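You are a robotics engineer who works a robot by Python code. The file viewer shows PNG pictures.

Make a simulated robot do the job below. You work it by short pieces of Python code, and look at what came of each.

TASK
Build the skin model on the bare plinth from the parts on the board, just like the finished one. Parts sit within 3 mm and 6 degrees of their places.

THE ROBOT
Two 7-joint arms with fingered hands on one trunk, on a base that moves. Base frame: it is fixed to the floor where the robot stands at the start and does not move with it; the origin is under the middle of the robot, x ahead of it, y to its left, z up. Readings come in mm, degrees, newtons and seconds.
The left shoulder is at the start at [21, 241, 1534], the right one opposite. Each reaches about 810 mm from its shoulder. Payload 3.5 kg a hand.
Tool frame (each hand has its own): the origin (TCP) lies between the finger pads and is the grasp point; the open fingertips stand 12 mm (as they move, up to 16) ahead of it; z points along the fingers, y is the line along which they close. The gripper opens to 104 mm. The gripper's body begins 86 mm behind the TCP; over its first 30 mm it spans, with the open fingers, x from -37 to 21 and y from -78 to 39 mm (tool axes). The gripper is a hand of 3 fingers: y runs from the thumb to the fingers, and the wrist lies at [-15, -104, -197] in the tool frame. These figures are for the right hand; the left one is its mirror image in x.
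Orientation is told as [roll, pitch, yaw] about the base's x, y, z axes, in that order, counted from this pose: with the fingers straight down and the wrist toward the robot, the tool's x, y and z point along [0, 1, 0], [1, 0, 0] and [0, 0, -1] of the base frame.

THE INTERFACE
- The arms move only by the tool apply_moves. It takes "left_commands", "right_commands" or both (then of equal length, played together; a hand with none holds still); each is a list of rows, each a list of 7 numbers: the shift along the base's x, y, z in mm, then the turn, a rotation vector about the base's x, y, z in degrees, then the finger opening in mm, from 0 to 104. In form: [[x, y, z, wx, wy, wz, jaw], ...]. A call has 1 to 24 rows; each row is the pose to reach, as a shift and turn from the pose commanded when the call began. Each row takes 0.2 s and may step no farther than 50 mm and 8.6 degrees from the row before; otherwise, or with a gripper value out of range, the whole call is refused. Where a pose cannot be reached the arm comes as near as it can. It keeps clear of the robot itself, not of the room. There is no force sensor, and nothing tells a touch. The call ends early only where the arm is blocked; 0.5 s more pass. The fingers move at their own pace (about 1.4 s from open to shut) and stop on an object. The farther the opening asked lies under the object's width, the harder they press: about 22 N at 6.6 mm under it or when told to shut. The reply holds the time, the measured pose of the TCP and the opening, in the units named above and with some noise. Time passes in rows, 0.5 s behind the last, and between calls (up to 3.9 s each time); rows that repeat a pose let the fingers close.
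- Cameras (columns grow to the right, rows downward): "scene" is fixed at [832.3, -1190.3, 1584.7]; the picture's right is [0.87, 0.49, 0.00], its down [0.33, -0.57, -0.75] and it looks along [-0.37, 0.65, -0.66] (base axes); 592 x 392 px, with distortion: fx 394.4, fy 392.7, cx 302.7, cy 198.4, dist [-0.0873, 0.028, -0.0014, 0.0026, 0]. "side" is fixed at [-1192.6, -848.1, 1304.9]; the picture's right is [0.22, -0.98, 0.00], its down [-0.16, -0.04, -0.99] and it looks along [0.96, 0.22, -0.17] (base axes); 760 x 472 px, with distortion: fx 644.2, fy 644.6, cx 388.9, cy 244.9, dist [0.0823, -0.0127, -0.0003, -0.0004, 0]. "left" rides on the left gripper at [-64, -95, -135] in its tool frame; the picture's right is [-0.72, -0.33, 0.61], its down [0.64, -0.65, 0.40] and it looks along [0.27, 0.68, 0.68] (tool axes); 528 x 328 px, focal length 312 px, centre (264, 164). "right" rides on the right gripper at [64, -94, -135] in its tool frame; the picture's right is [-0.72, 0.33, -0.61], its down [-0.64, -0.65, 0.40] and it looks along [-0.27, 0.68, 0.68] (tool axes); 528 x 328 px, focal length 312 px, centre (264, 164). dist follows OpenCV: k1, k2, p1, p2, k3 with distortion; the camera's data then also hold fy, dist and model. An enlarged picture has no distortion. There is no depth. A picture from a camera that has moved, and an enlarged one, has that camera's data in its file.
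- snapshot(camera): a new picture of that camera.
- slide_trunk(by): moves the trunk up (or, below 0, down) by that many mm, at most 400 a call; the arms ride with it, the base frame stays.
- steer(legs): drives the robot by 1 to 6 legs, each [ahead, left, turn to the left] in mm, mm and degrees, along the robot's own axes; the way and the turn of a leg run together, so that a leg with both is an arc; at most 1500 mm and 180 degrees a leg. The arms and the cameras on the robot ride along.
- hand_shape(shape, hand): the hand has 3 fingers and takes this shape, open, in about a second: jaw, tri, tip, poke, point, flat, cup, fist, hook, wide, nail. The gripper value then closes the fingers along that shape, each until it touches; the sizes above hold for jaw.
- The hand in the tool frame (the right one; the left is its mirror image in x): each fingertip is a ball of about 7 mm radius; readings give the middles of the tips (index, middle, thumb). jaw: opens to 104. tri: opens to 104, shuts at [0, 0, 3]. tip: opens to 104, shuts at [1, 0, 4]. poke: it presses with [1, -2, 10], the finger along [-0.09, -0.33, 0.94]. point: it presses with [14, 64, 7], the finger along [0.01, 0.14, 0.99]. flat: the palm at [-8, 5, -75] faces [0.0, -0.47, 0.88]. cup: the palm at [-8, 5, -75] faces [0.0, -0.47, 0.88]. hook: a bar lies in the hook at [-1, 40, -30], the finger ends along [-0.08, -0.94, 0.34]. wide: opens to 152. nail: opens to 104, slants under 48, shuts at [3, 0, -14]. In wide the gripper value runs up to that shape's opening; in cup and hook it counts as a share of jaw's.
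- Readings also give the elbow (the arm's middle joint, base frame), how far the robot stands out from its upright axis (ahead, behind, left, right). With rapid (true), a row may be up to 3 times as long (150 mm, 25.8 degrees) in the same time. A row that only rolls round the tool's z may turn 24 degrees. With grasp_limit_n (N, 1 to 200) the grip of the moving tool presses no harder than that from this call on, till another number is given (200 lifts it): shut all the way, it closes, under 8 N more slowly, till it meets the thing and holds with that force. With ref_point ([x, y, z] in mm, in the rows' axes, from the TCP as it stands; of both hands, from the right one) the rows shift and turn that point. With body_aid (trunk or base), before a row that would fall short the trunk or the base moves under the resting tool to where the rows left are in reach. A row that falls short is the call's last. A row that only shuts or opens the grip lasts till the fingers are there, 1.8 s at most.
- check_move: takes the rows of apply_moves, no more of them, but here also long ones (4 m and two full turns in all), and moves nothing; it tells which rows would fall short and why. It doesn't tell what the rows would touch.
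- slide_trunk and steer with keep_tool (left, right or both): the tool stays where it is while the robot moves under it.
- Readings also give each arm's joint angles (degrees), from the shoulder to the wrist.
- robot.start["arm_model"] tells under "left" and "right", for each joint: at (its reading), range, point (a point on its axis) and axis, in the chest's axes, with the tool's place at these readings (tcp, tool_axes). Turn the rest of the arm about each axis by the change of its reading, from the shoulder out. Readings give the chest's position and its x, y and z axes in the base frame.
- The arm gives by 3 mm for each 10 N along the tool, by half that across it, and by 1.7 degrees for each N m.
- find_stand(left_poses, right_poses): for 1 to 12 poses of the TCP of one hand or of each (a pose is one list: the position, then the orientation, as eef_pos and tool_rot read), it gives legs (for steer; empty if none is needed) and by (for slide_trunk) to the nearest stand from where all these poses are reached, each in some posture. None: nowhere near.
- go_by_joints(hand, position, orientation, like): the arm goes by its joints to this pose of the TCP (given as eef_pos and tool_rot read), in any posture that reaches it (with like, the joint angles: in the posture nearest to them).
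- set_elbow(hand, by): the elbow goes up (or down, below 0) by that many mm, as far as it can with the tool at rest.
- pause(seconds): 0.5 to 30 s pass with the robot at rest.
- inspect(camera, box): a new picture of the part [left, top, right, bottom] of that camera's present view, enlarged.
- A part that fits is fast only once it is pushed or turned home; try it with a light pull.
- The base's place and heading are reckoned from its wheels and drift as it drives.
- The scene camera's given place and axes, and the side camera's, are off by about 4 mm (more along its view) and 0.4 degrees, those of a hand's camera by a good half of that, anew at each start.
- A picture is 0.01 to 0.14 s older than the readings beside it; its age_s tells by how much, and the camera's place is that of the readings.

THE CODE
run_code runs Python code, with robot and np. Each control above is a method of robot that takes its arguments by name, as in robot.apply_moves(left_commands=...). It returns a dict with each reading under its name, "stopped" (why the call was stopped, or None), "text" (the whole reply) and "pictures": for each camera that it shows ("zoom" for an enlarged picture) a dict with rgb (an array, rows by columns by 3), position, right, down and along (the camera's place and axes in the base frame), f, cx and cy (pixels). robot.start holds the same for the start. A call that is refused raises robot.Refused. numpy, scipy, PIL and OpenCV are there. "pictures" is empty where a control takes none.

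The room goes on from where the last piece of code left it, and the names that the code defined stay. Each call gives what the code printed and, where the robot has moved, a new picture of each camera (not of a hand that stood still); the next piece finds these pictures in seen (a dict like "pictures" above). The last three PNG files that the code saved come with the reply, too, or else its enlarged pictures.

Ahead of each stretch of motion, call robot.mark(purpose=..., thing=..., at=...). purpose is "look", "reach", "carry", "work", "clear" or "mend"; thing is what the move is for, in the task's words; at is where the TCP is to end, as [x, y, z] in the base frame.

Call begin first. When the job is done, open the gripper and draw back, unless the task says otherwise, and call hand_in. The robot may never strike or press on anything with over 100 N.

Request:
begin()

```text
The code runs in /workdir/runs/start0.
time_s: 0.0
left_eef_pos: [282.8, -11.8, 1068.2]
left_tool_rot: [0.0, 0.0, 0.1]
left_grip_width: 103.6
left_shape: jaw
left_fingertips: [[-6.6, 58.5, 2.3], [11.2, 59.2, 4.0], [-0.7, -59.5, 2.4]]
left_joint angles: [1.7, 5.6, -60.3, 106.8, -27.8, -83.8, 59.4]
left_elbow: [41.5, 244.6, 1235.3]
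right_eef_pos: [252.8, -391.5, 1058.6]
right_tool_rot: [0.0, 0.0, 0.1]
right_grip_width: 103.5
right_shape: jaw
right_fingertips: [[6.2, 58.2, 3.4], [-11.2, 59.3, 3.7], [-0.2, -59.5, 2.4]]
right_joint angles: [-42.4, 38.1, 11.4, 118.1, 28.1, -40.1, 13.7]
right_elbow: [-115.1, -433.8, 1342.4]
trunk travel left (down, up): [-628.0, 126.0]
robot x, y, heading: [-2.7, 0.7, -0.1]
stands out: [359.0, 240.0, 313.0, 500.0]
chest position: [1.2, 0.4, 1534.8]
chest axes: [[1.0, 0.0, -0.0034], [0.0, 1.0, 0.0], [0.0034, 0.0, 1.0]]
at 0 s; pictures: scene, right, left, side
```

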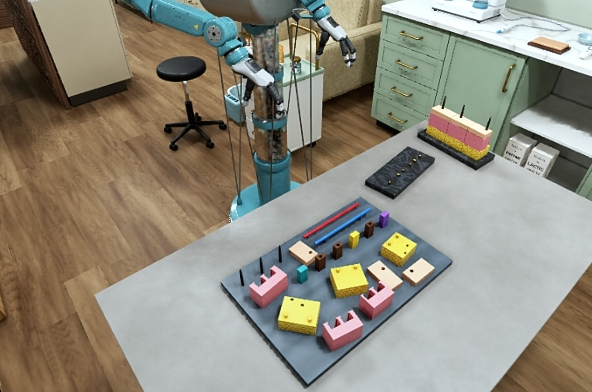

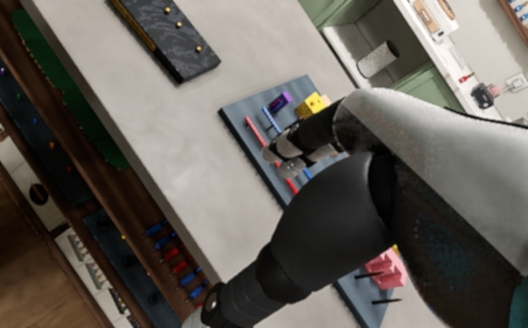

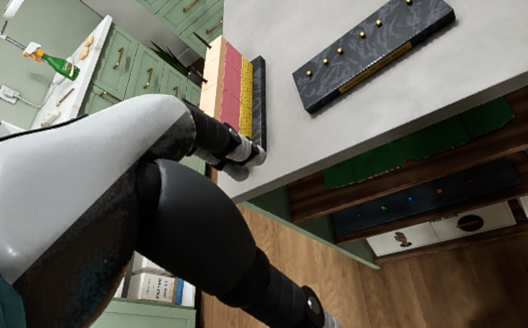

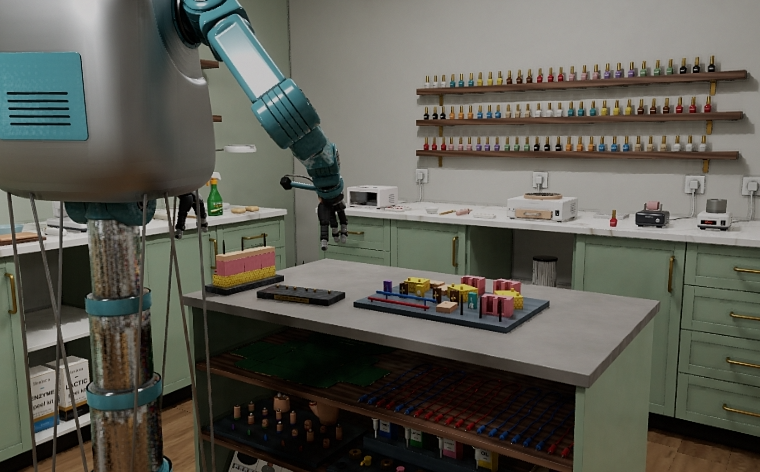

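```python
from PIL import Image
import cv2
def save(p,name,scale=1):
    im=Image.fromarray(np.asarray(p['rgb']).astype(np.uint8))
    if scale!=1: im=im.resize((int(im.width*scale),int(im.height*scale)),Image.LANCZOS)
    im.save(name)
print(robot.start.keys())
print({k:(v if k!='rgb' else v.shape) for k,v in robot.start['pictures']['scene'].items()})
Z={}
def zoom(cam,box,name):
    r=robot.inspect(camera=cam,box=box)
    p=r['pictures']['zoom']; Z[name]=p
    save(p,name+'.png')
    print(name,{k:(v if k!='rgb' else v.shape) for k,v in p.items()})
    return p
zoom('scene',[405,85,505,175],'s_model')
zoom('scene',[210,190,460,392],'s_board')
zoom('side',[195,225,295,300],'d_model')
```

```text
dict_keys(['stopped', 'text', 'time_s', 'left_eef_pos', 'left_tool_rot', 'left_grip_width', 'left_shape', 'left_fingertips', 'left_joint angles', 'left_elbow', 'right_eef_pos', 'right_tool_rot', 'right_grip_width', 'right_shape', 'right_fingertips', 'right_joint angles', 'right_elbow', 'trunk travel left (down, up)', 'robot x, y, heading', 'stands out', 'chest position', 'chest axes', 'pictures', 'arm_model'])
{'position': array([  832.3, -1190.3,  1584.7]), 'right': array([0.8689, 0.495 , 0.    ]), 'down': array([ 0.3266, -0.5733, -0.7514]), 'along': array([-0.372 ,  0.6529, -0.6598]), 'f': 394.4, 'cx': 302.7, 'cy': 198.4, 'fy': 392.7, 'dist': array([-0.0873,  0.028 , -0.0014,  0.0026,  0.    ]), 'model': 'radial', 'age_s': 0.088, 'rgb': (392, 592, 3)}
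s_model {'position': array([  832.3, -1190.3,  1584.7]), 'right': array([0.8689, 0.495 , 0.    ]), 'down': array([ 0.3266, -0.5733, -0.7514]), 'along': array([-0.372 ,  0.6529, -0.6598]), 'f': 1665.6, 'cx': -358.2, 'cy': 492.2, 'age_s': 0.088, 'rgb': (393, 592, 3)}
s_board {'position': array([  832.3, -1190.3,  1584.7]), 'right': array([0.8689, 0.495 , 0.    ]), 'down': array([ 0.3266, -0.5733, -0.7514]), 'along': array([-0.372 ,  0.6529, -0.6598]), 'f': 739.0, 'cx': 233.7, 'cy': 15.7, 'age_s': 0.088, 'rgb': (393, 592, 3)}
d_model {'position': array([-1192.6,  -848.1,  1304.9]), 'right': array([ 0.2208, -0.9753,  0.    ]), 'down': array([-0.1626, -0.0368, -0.986 ]), 'along': array([ 0.9617,  0.2177, -0.1667]), 'f': 4070.1, 'cx': 1283.8, 'cy': 125.3, 'age_s': 0.096, 'rgb': (473, 760, 3)}
at 0 s; pictures: s_model.png, s_board.png, d_model.png
```

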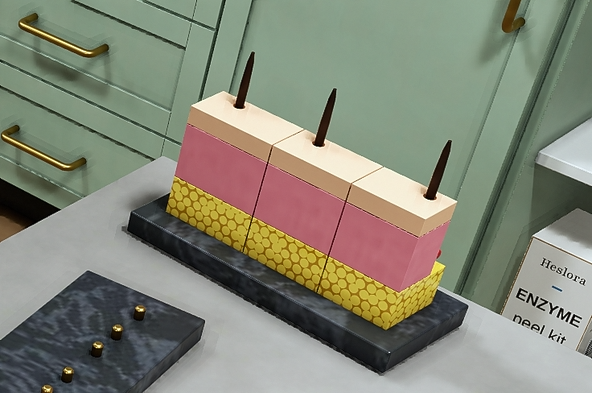

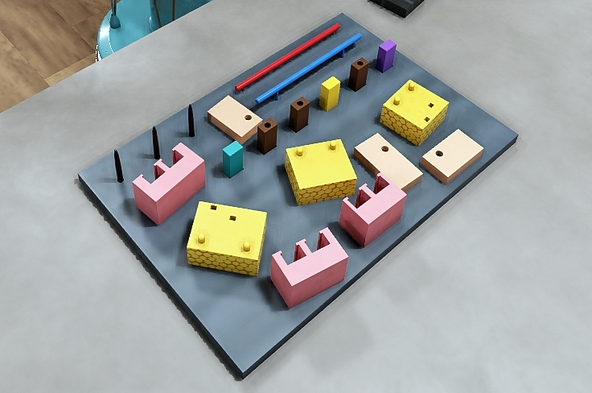

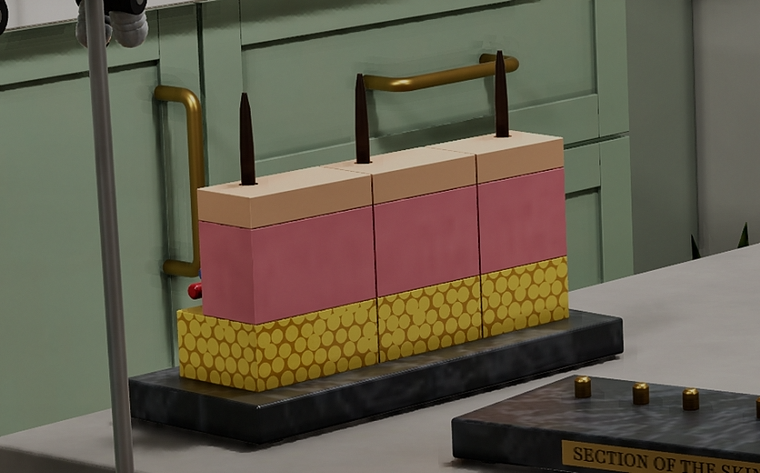

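```python
zoom('scene',[230,235,330,305],'s_b1')
zoom('scene',[290,195,400,275],'s_b2')
zoom('scene',[340,225,440,300],'s_b3')
```

```text
s_b1 {'position': array([  832.3, -1190.3,  1584.7]), 'right': array([0.8689, 0.495 , 0.    ]), 'down': array([ 0.3266, -0.5733, -0.7514]), 'along': array([-0.372 ,  0.6529, -0.6598]), 'f': 2164.0, 'cx': 422.8, 'cy': -202.2, 'age_s': 0.088, 'rgb': (393, 592, 3)}
s_b2 {'position': array([  832.3, -1190.3,  1584.7]), 'right': array([0.8689, 0.495 , 0.    ]), 'down': array([ 0.3266, -0.5733, -0.7514]), 'along': array([-0.372 ,  0.6529, -0.6598]), 'f': 1909.9, 'cx': 89.6, 'cy': 16.6, 'age_s': 0.088, 'rgb': (393, 592, 3)}
s_b3 {'position': array([  832.3, -1190.3,  1584.7]), 'right': array([0.8689, 0.495 , 0.    ]), 'down': array([ 0.3266, -0.5733, -0.7514]), 'along': array([-0.372 ,  0.6529, -0.6598]), 'f': 2012.8, 'cx': -154.6, 'cy': -136.8, 'age_s': 0.088, 'rgb': (393, 592, 3)}
at 0 s; pictures: s_b1.png, s_b2.png, s_b3.png
```

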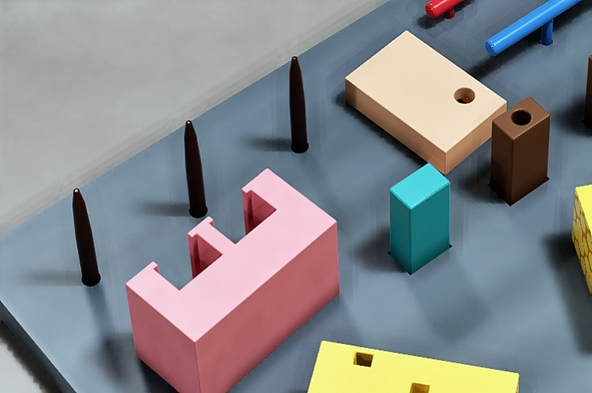

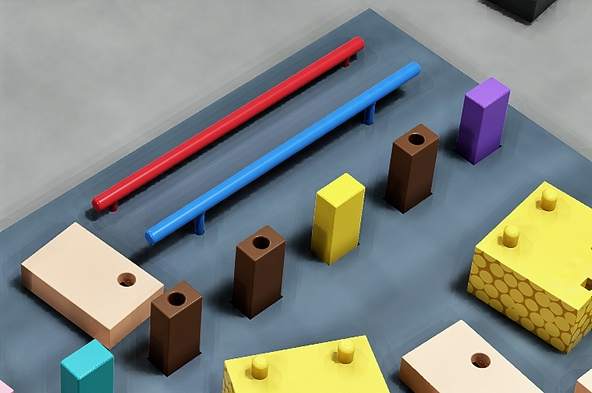

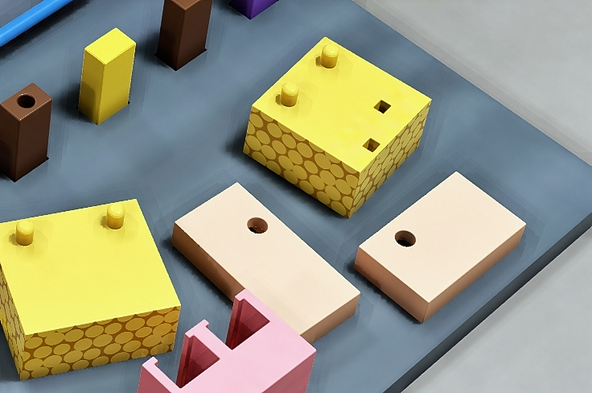

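```python
zoom('scene',[270,280,400,360],'s_b4')
zoom('scene',[355,140,445,205],'s_pl')
zoom('side',[250,270,360,320],'d_pl')
```

```text
s_b4 {'position': array([  832.3, -1190.3,  1584.7]), 'right': array([0.8689, 0.495 , 0.    ]), 'down': array([ 0.3266, -0.5733, -0.7514]), 'along': array([-0.372 ,  0.6529, -0.6598]), 'f': 1763.2, 'cx': 149.6, 'cy': -358.2, 'age_s': 0.088, 'rgb': (393, 592, 3)}
s_pl {'position': array([  832.3, -1190.3,  1584.7]), 'right': array([0.8689, 0.495 , 0.    ]), 'down': array([ 0.3266, -0.5733, -0.7514]), 'along': array([-0.372 ,  0.6529, -0.6598]), 'f': 2346.0, 'cx': -287.1, 'cy': 352.0, 'age_s': 0.088, 'rgb': (393, 592, 3)}
d_pl {'position': array([-1192.6,  -848.1,  1304.9]), 'right': array([ 0.2208, -0.9753,  0.    ]), 'down': array([-0.1626, -0.0368, -0.986 ]), 'along': array([ 0.9617,  0.2177, -0.1667]), 'f': 4471.8, 'cx': 960.0, 'cy': -110.7, 'age_s': 0.096, 'rgb': (473, 760, 3)}
at 0 s; pictures: s_b4.png, s_pl.png, d_pl.png
```

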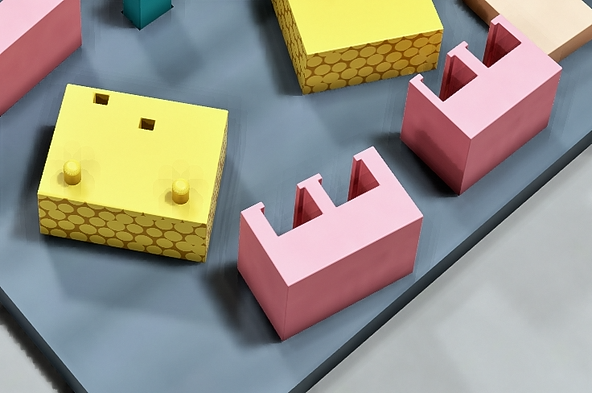

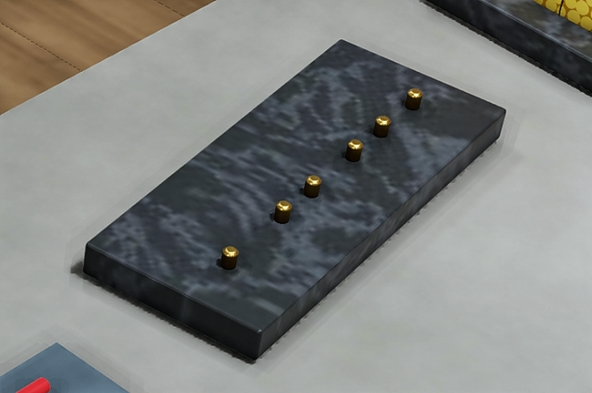

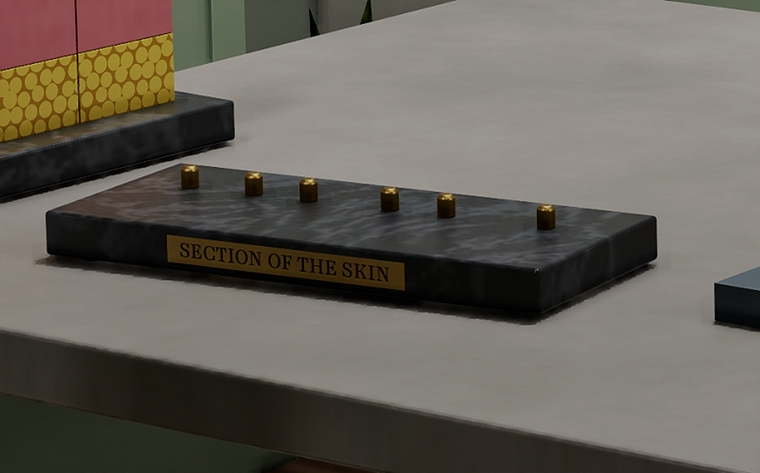

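```python
zoom('side',[350,260,470,330],'d_b1')
zoom('side',[430,265,555,340],'d_b2')
zoom('left',[170,20,290,180],'l_m')
```

```text
d_b1 {'position': array([-1192.6,  -848.1,  1304.9]), 'right': array([ 0.2208, -0.9753,  0.    ]), 'down': array([-0.1626, -0.0368, -0.986 ]), 'along': array([ 0.9617,  0.2177, -0.1667]), 'f': 4084.5, 'cx': 246.4, 'cy': -80.9, 'age_s': 0.096, 'rgb': (473, 760, 3)}
d_b2 {'position': array([-1192.6,  -848.1,  1304.9]), 'right': array([ 0.2208, -0.9753,  0.    ]), 'down': array([-0.1626, -0.0368, -0.986 ]), 'along': array([ 0.9617,  0.2177, -0.1667]), 'f': 3941.0, 'cx': -251.1, 'cy': -115.3, 'age_s': 0.096, 'rgb': (473, 760, 3)}
l_m {'position': array([ 188. ,  -77.9, 1202. ]), 'right': array([-0.327 , -0.7185, -0.6138]), 'down': array([-0.6513,  0.6421, -0.4045]), 'along': array([ 0.6848,  0.2674, -0.6779]), 'f': 639.4, 'cx': 333.7, 'cy': 295.2, 'age_s': 0.015, 'rgb': (328, 528, 3)}
at 0 s; pictures: d_b1.png, d_b2.png, l_m.png
```

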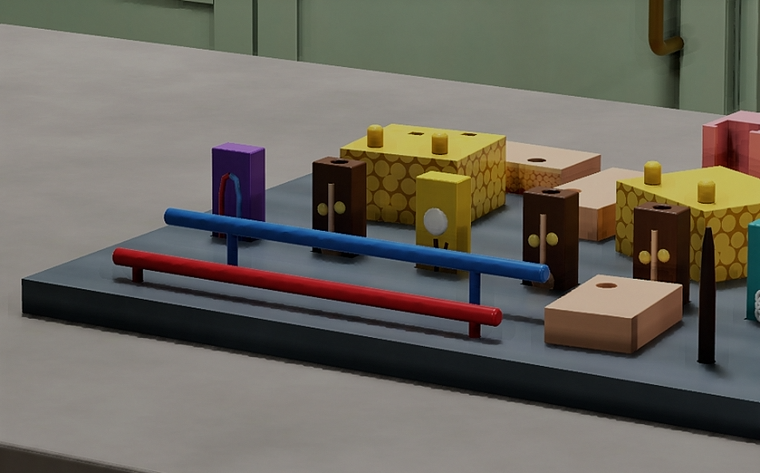

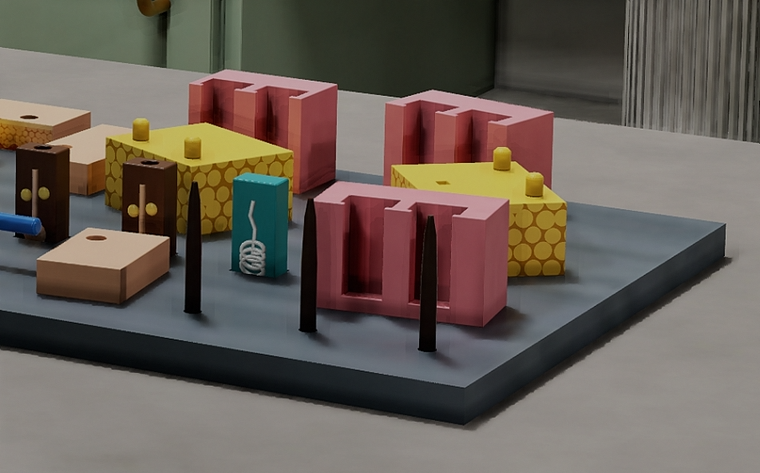

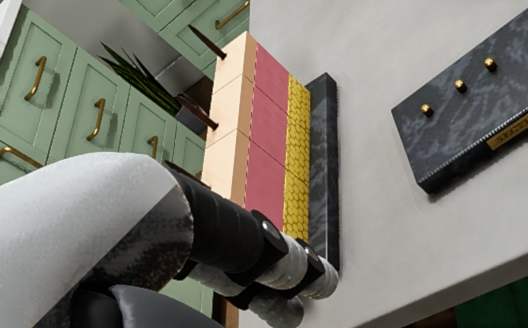

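```python
import time
np.set_printoptions(precision=1,suppress=True,linewidth=150)
def ray(p,u,v):
    if 'dist' in p and p.get('dist') is not None:
        K=np.array([[p['f'],0,p['cx']],[0,p.get('fy',p['f']),p['cy']],[0,0,1.]])
        x,y=cv2.undistortPoints(np.array([[[u,v]]],float),K,np.array(p['dist'])).ravel()
    else:
        x=(u-p['cx'])/p['f']; y=(v-p['cy'])/p['f']
    d=np.array(p['along'])+x*np.array(p['right'])+y*np.array(p['down'])
    return np.array(p['position'],float),d/np.linalg.norm(d)
def proj(p,X):
    X=np.asarray(X,float)-p['position']
    z=X@p['along']; x=X@p['right']/z; y=X@p['down']/z
    if p.get('dist') is not None:
        k1,k2,p1,p2,k3=p['dist']; r2=x*x+y*y; s=1+k1*r2+k2*r2*r2+k3*r2**3
        x,y=x*s+2*p1*x*y+p2*(r2+2*x*x), y*s+p1*(r2+2*y*y)+2*p2*x*y
    return np.stack([p['cx']+p['f']*x,p['cy']+p.get('fy',p['f'])*y],-1)
def onz(p,u,v,z):
    o,d=ray(p,u,v); return o+d*(z-o[2])/d[2]
def tri(obs):
    A=np.zeros((3,3));b=np.zeros(3);R=[]
    for p,u,v in obs:
        o,d=ray(p,u,v); M=np.eye(3)-np.outer(d,d); A+=M;b+=M@o;R.append((o,M))
    X=np.linalg.solve(A,b)
    return X,np.array([np.linalg.norm(M@(X-o)) for o,M in R])
S=Z['s_pl'];D=Z['d_pl']
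for a,b in zip([(414,92),(382,120),(355,143),(313,179),(283,204),(230,250)],[(190,167),(254,174),(308,180),(390,189),(446,196),(546,206)]):
    print('peg',*tri([(S,*a),(D,*b)]))
for a,b in zip([(340,40),(505,109),(260,332),(86,244)],[(47,211),(181,164),(656,216),(538,269)]):
    print('corner',*tri([(S,*a),(D,*b)]))
print('bottom',*tri([(S,84,272),(D,538,314)]))
S=Z['s_model'];D=Z['d_model']
for a,b in zip([(252,52),(334,88),(450,140)],[(245,93),(360,74),(499,51)]):
    print('hair tip',*tri([(S,*a),(D,*b)]))
for a,b in zip([(191,104),(223,91),(457,201),(424,219),(168,214),(386,330)],[(251,198),(198,188),(518,132),(563,137),(258,392),(568,317)]):
    print('model',*tri([(S,*a),(D,*b)]))
S=Z['s_board']
print('board',*tri([(S,342,13),(Z['d_b1'],22,279)]))
print('board',*tri([(S,78,175),(Z['d_b2'],465,387)]))
print('board',*tri([(S,243,374),(Z['d_b2'],725,223)]))
print(robot.start['arm_model'])
```

```text
peg [641.5 -79.4 845.9] [1.7 1.7]
peg [ 634.3 -113.   845.8] [2. 2.]
peg [ 628.4 -140.8  845.9] [2. 2.]
peg [ 619.4 -182.5  846.1] [2.1 2.1]
peg [ 612.9 -210.6  846. ] [2. 2.]
peg [ 602.5 -260.   846.3] [2.4 2.4]
corner [586.8 -34.8 836. ] [1.9 1.9]
corner [687.3 -55.8 835.8] [1.6 1.6]
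corner [ 634.5 -300.1  836.1] [2.8 2.8]
corner [ 533.7 -278.9  836.5] [2.7 2.7]
bottom [ 534.3 -278.2  817.3] [2.4 2.4]
hair tip [649.1 100.1 981.6] [0.6 0.6]
hair tip [718.3  71.  981.7] [0.5 0.5]
hair tip [808.8  33.6 981.3] [0.9 0.9]
model [615.7  82.3 935.5] [0.2 0.2]
model [632.  118.8 935.4] [1. 1.]
model [827.6  32.9 935.3] [0.1 0.1]
model [811.   -0.9 935.1] [1.7 1.7]
model [618.4  83.4 835.2] [2.1 2.1]
model [812.3  -0.3 836.3] [2. 2.]
board [ 549.3 -350.8  830.5] [2.9 2.9]
board [ 387.4 -795.1  831.8] [5.2 5.2]
board [ 683.6 -904.1  832.4] [5.8 5.8]
{'left': {'at': [1.73, 5.63, -60.28, 106.82, -27.83, -83.83, 59.4], 'range': [[-66.0, 170.0], [-23.0, 147.0], [-147.0, 147.0], [2.0, 144.0], [-164.0, 164.0], [-115.0, 115.0], [-172.0, 172.0]], 'point': [[20.0, 173.5, 0.0], [20.0, 240.5, 0.0], [22.7, 249.4, -90.0], [43.4, 245.3, -302.0], [90.0, 164.6, -310.3], [178.6, 2.6, -268.6], [211.9, 2.6, -312.4]], 'axis': [[0.0, -1.0, 0.0], [0.9995, 0.0, 0.0301], [-0.03, -0.0982, 0.9947], [-0.8666, -0.4933, -0.0748], [-0.4681, 0.8557, -0.2205], [-0.6857, -0.5091, -0.5203], [-0.6045, 0.0002, 0.7966]], 'slides': [False, False, False, False, False, False, False], 'tcp': [283.7, -12.6, -465.5], 'tool_axes': [[0.0001, 1.0, -0.0001], [1.0, -0.0001, 0.0034], [0.0034, -0.0001, -1.0]]}, 'right': {'at': [-42.41, 38.13, 11.38, 118.06, 28.1, -40.14, 13.67], 'range': [[-66.0, 170.0], [-23.0, 147.0], [-147.0, 147.0], [2.0, 144.0], [-164.0, 164.0], [-115.0, 115.0], [-172.0, 172.0]], 'point': [[20.0, -173.5, 0.0], [20.0, -240.5, 0.0], [-28.0, -296.4, -52.6], [-116.9, -431.2, -191.6], [-33.8, -435.3, -234.6], [148.1, -406.2, -278.3], [181.3, -406.2, -322.1]], 'axis': [[0.0, -1.0, 0.0], [-0.7384, 0.0, 0.6744], [-0.5305, -0.6174, -0.5808], [0.2624, -0.7712, 0.58], [0.9608, 0.1534, -0.2307], [0.1896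, -0.9713, 0.1436], [0.6043, 0.0002, -0.7967]], 'slides': [False, False, False, False, False, False, False], 'tcp': [253.1, -391.1, -475.2], 'tool_axes': [[-0.0013, 1.0, -0.0008], [1.0, 0.0013, 0.0031], [0.0031, -0.0008, -1.0]]}}
at 0 s; pictures: none, as the robot has not moved
```

```python
sc=robot.start['pictures']['scene']; sd=robot.start['pictures']['side']
for uv in [(95,295),(425,120),(592,215),(490,392),(143,392),(592,262),(260,207)]:
    print(uv,onz(sc,*uv,817))
for uv in [(183,296),(590,376),(659,301),(325,258)]:
    print(uv,onz(sd,*uv,817))
S=Z['s_model']
for uv in [(191,104),(272,146),(351,186),(424,219),(223,91),(304,130),(383,168),(457,201),(240,106),(319,144),(430,197)]:
    print('m',uv,onz(S,*uv,935.4))
def grid(name,p=None,box=None,scale=2,out=None):
    p=p or Z[name]; im=np.asarray(p['rgb']).astype(np.uint8)
    if box is None: box=(0,0,im.shape[1],im.shape[0])
    x0,y0,x1,y1=box
    im=cv2.resize(im[y0:y1,x0:x1],None,fx=scale,fy=scale,interpolation=cv2.INTER_CUBIC)
    Image.fromarray(im).save(out or name+'_x.png')
zoom('scene',[215,170,315,236],'s_base')
zoom('side',[0,180,300,472],'d_base')
```

```text
(95, 295) [ 144.8 -976.2  817. ]
(425, 120) [581.6 203.3 817. ]
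(592, 215) [1168.2  -79.1  817. ]
(490, 392) [ 995.4 -747.5  817. ]
(143, 392) [  412.8 -1079.7   817. ]
(592, 262) [1169.1 -280.5  817. ]
(260, 207) [ 311.2 -524.4  817. ]
(183, 296) [563.5 198.3 817. ]
(590, 376) [ 139.7 -969.7  817. ]
(659, 301) [  824.  -1214.6   817. ]
(325, 258) [1254.5  -28.7  817. ]
m (191, 104) [615.8  82.  935.4]
m (272, 146) [689.   46.6 935.4]
m (351, 186) [755.   15.9 935.4]
m (424, 219) [811.1  -5.1 935.4]
m (223, 91) [632.3 116.6 935.4]
m (304, 130) [704.7  84.2 935.4]
m (383, 168) [770.5  54.8 935.4]
m (457, 201) [827.6  32.8 935.4]
m (240, 106) [650.9  98.2 935.4]
m (319, 144) [719.9  67.7 935.4]
m (430, 197) [809.2  28.8 935.4]
s_base {'position': array([  832.3, -1190.3,  1584.7]), 'right': array([0.9, 0.5, 0. ]), 'down': array([ 0.3, -0.6, -0.8]), 'along': array([-0.4,  0.7, -0.7]), 'f': 2318.6, 'cx': 519.4, 'cy': 168.5, 'age_s': 0.088, 'rgb': (393, 592, 3)}
d_base {'position': array([-1192.6,  -848.1,  1304.9]), 'right': array([ 0.2, -1. ,  0. ]), 'down': array([-0.2, -0. , -1. ]), 'along': array([ 1. ,  0.2, -0.2]), 'f': 1052.9, 'cx': 640.8, 'cy': 105.6, 'age_s': 0.096, 'rgb': (473, 760, 3)}
at 0 s; pictures: s_base.png, d_base.png
```

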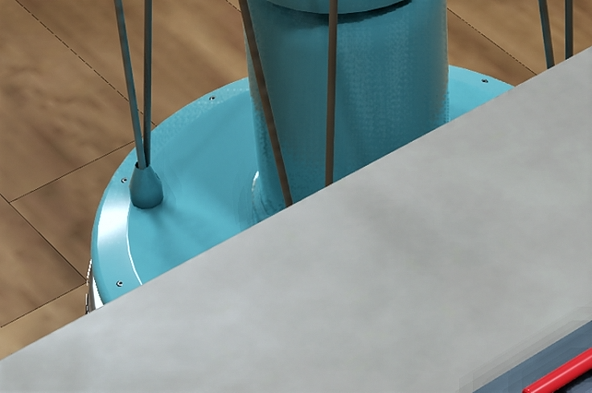

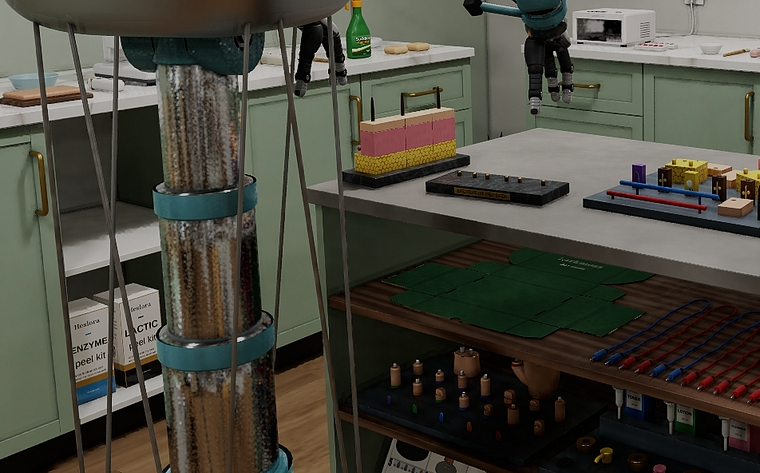

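```python
def zq(cam,c,w,name,sv=True):
    asp={'scene':392/592,'side':472/760}.get(cam,328/528)
    W,H={'scene':(592,392),'side':(760,472)}.get(cam,(528,328))
    h=w*asp
    x0=min(max(0,c[0]-w/2),W-w); y0=min(max(0,c[1]-h/2),H-h)
    r=robot.inspect(camera=cam,box=[float(x0),float(y0),float(x0+w),float(y0+h)])
    p=r['pictures']['zoom']; Z[name]=p
    return p
def show(names,out,scale=2,cols=1):
    ims=[cv2.resize(np.asarray(Z[n]['rgb'] if isinstance(n,str) else n).astype(np.uint8),None,fx=scale,fy=scale,interpolation=cv2.INTER_CUBIC) for n in names]
    h=max(i.shape[0] for i in ims); w=max(i.shape[1] for i in ims)
    rows=(len(ims)+cols-1)//cols
    c=np.zeros((rows*h,cols*w,3),np.uint8)
    for k,i in enumerate(ims):
        c[(k//cols)*h:(k//cols)*h+i.shape[0],(k%cols)*w:(k%cols)*w+i.shape[1]]=i
    Image.fromarray(c).save(out)
for n,c in dict(FA=(402,255),FB=(360,283),FC=(305,318),DA=(265,280),DB=(355,318),EA=(315,252),EB=(400,275),IA=(358,228),VV=(335,220)).items():
    zq('scene',c,96,'s0_'+n)
zq('scene',(400,172),96,'s0_PL'); zq('scene',(460,135),96,'s0_M')
for n,c in dict(A=(410,292),B=(470,298),C=(500,303),PL=(301,293),M=(243,265)).items():
    zq('side',c,124,'d0_'+n)
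show(['s0_FA'],'a.png');show(['s0_FB'],'b.png');show(['s0_FC'],'c.png')
```

```text
at 0 s; pictures: a.png, b.png, c.png
```

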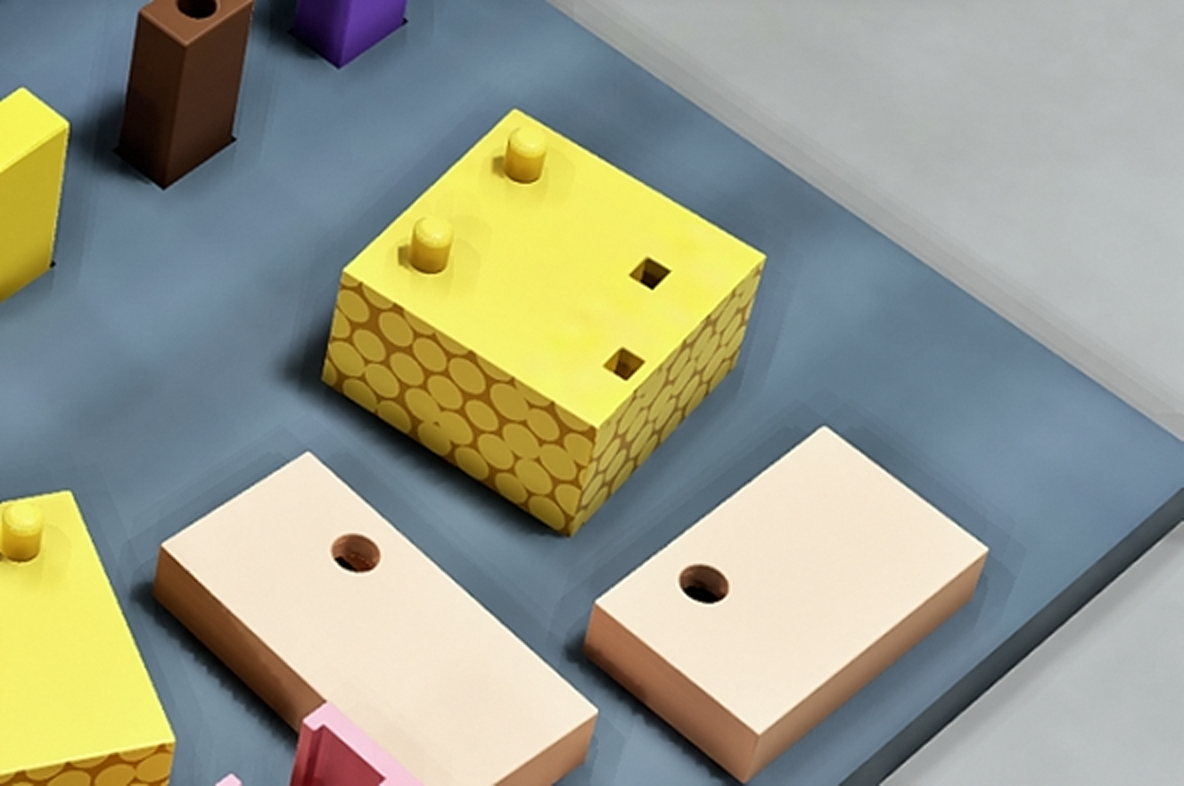

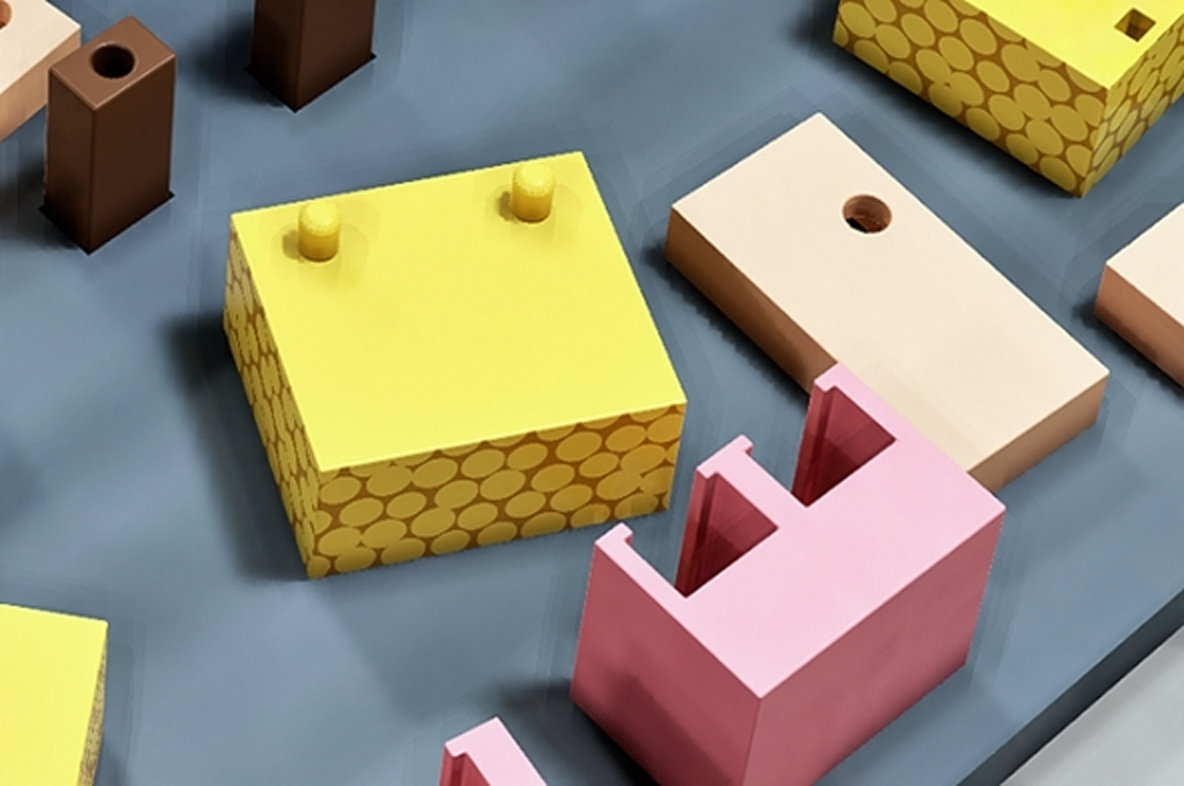

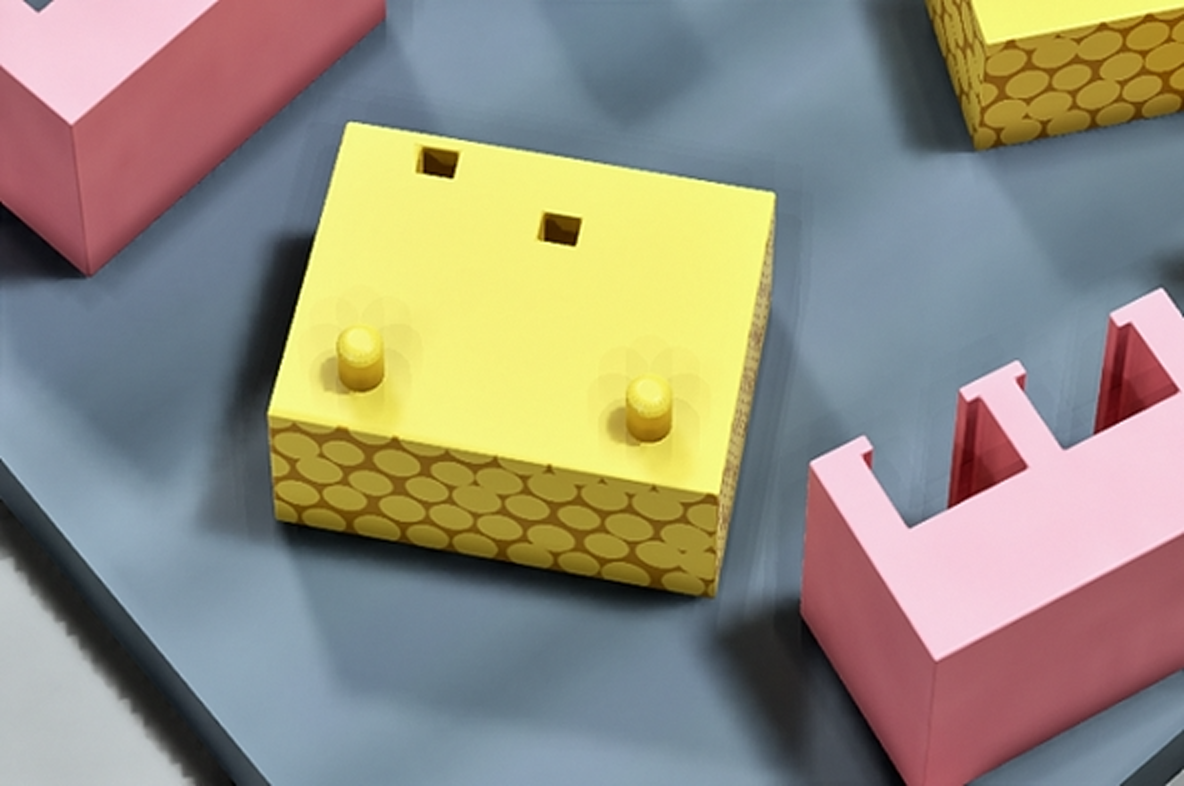

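```python
show(['s0_DA'],'a.png');show(['s0_DB'],'b.png');show(['s0_EA'],'c.png')
```

```text
at 0 s; pictures: a.png, b.png, c.png
```

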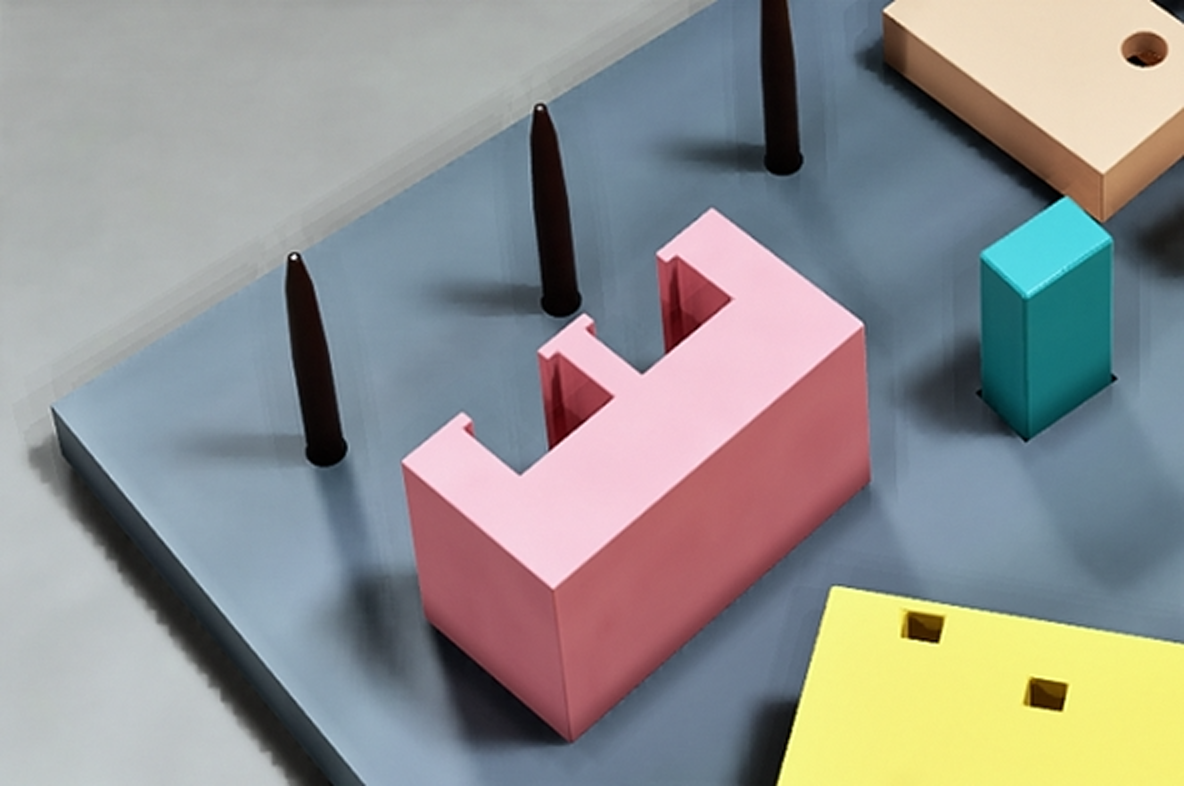

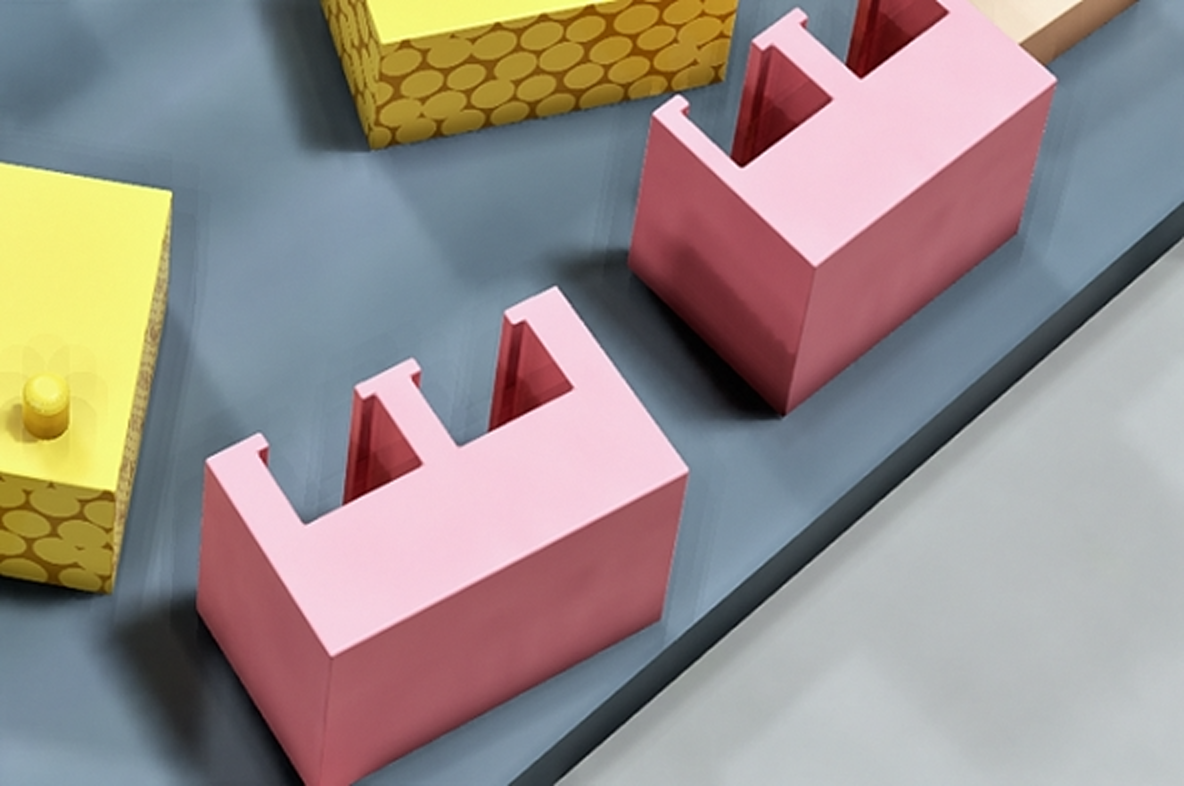

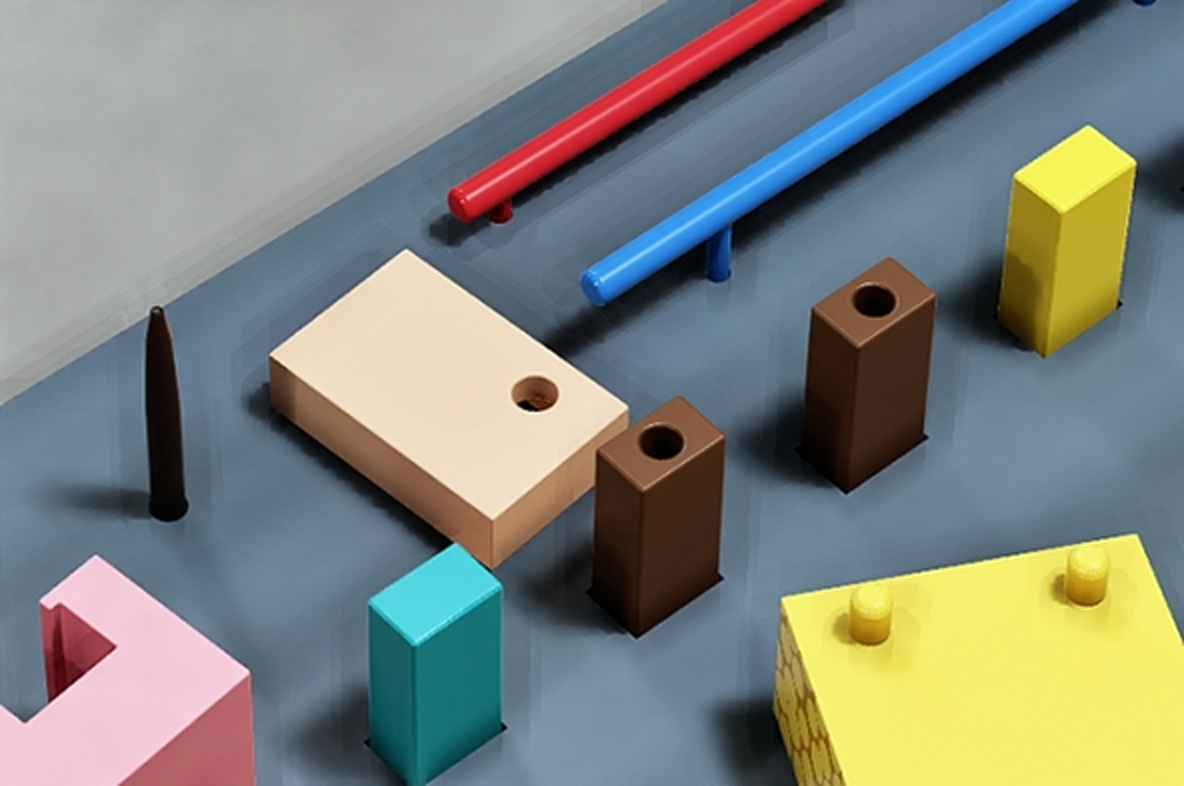

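```python
show(['s0_IA'],'a.png');show(['s0_PL'],'b.png');show(['s0_M'],'c.png')
```

```text
at 0 s; pictures: a.png, b.png, c.png
```

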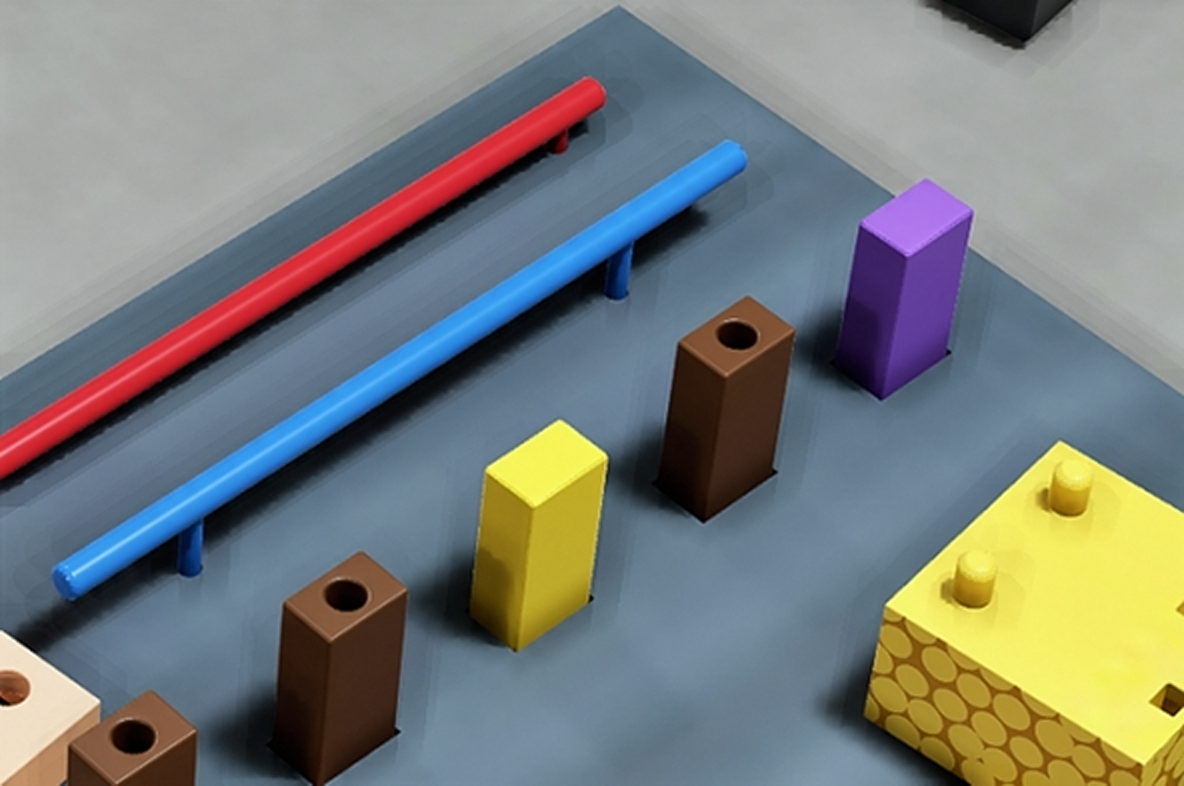

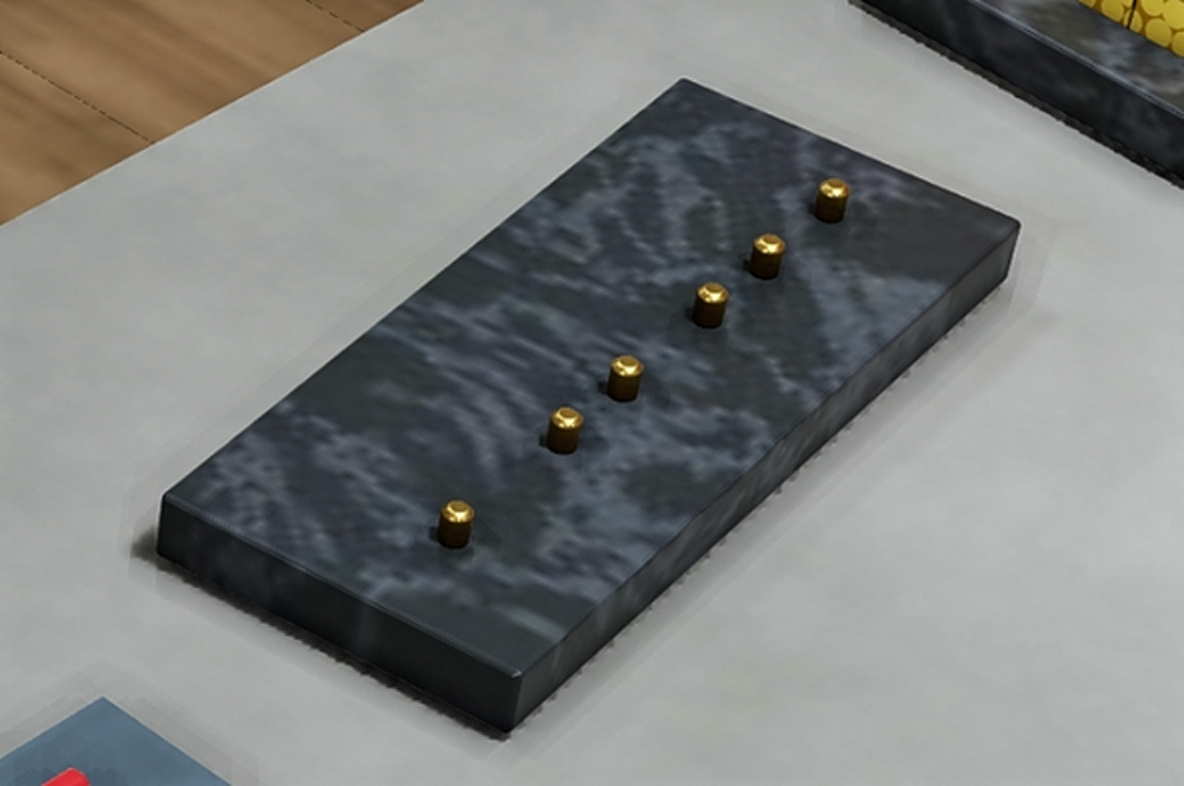

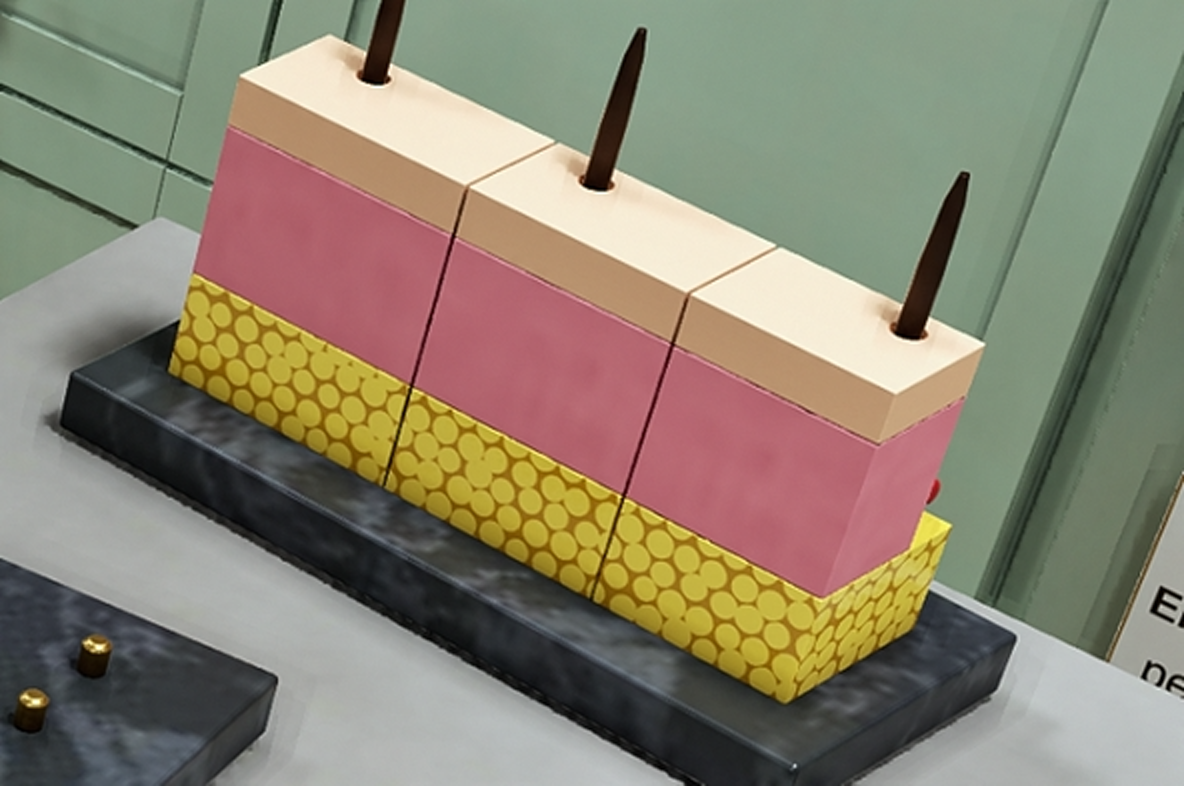

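```python
show(['d0_A'],'a.png');show(['d0_C'],'b.png');show(['d0_M'],'c.png')
```

```text
at 0 s; pictures: a.png, b.png, c.png
```

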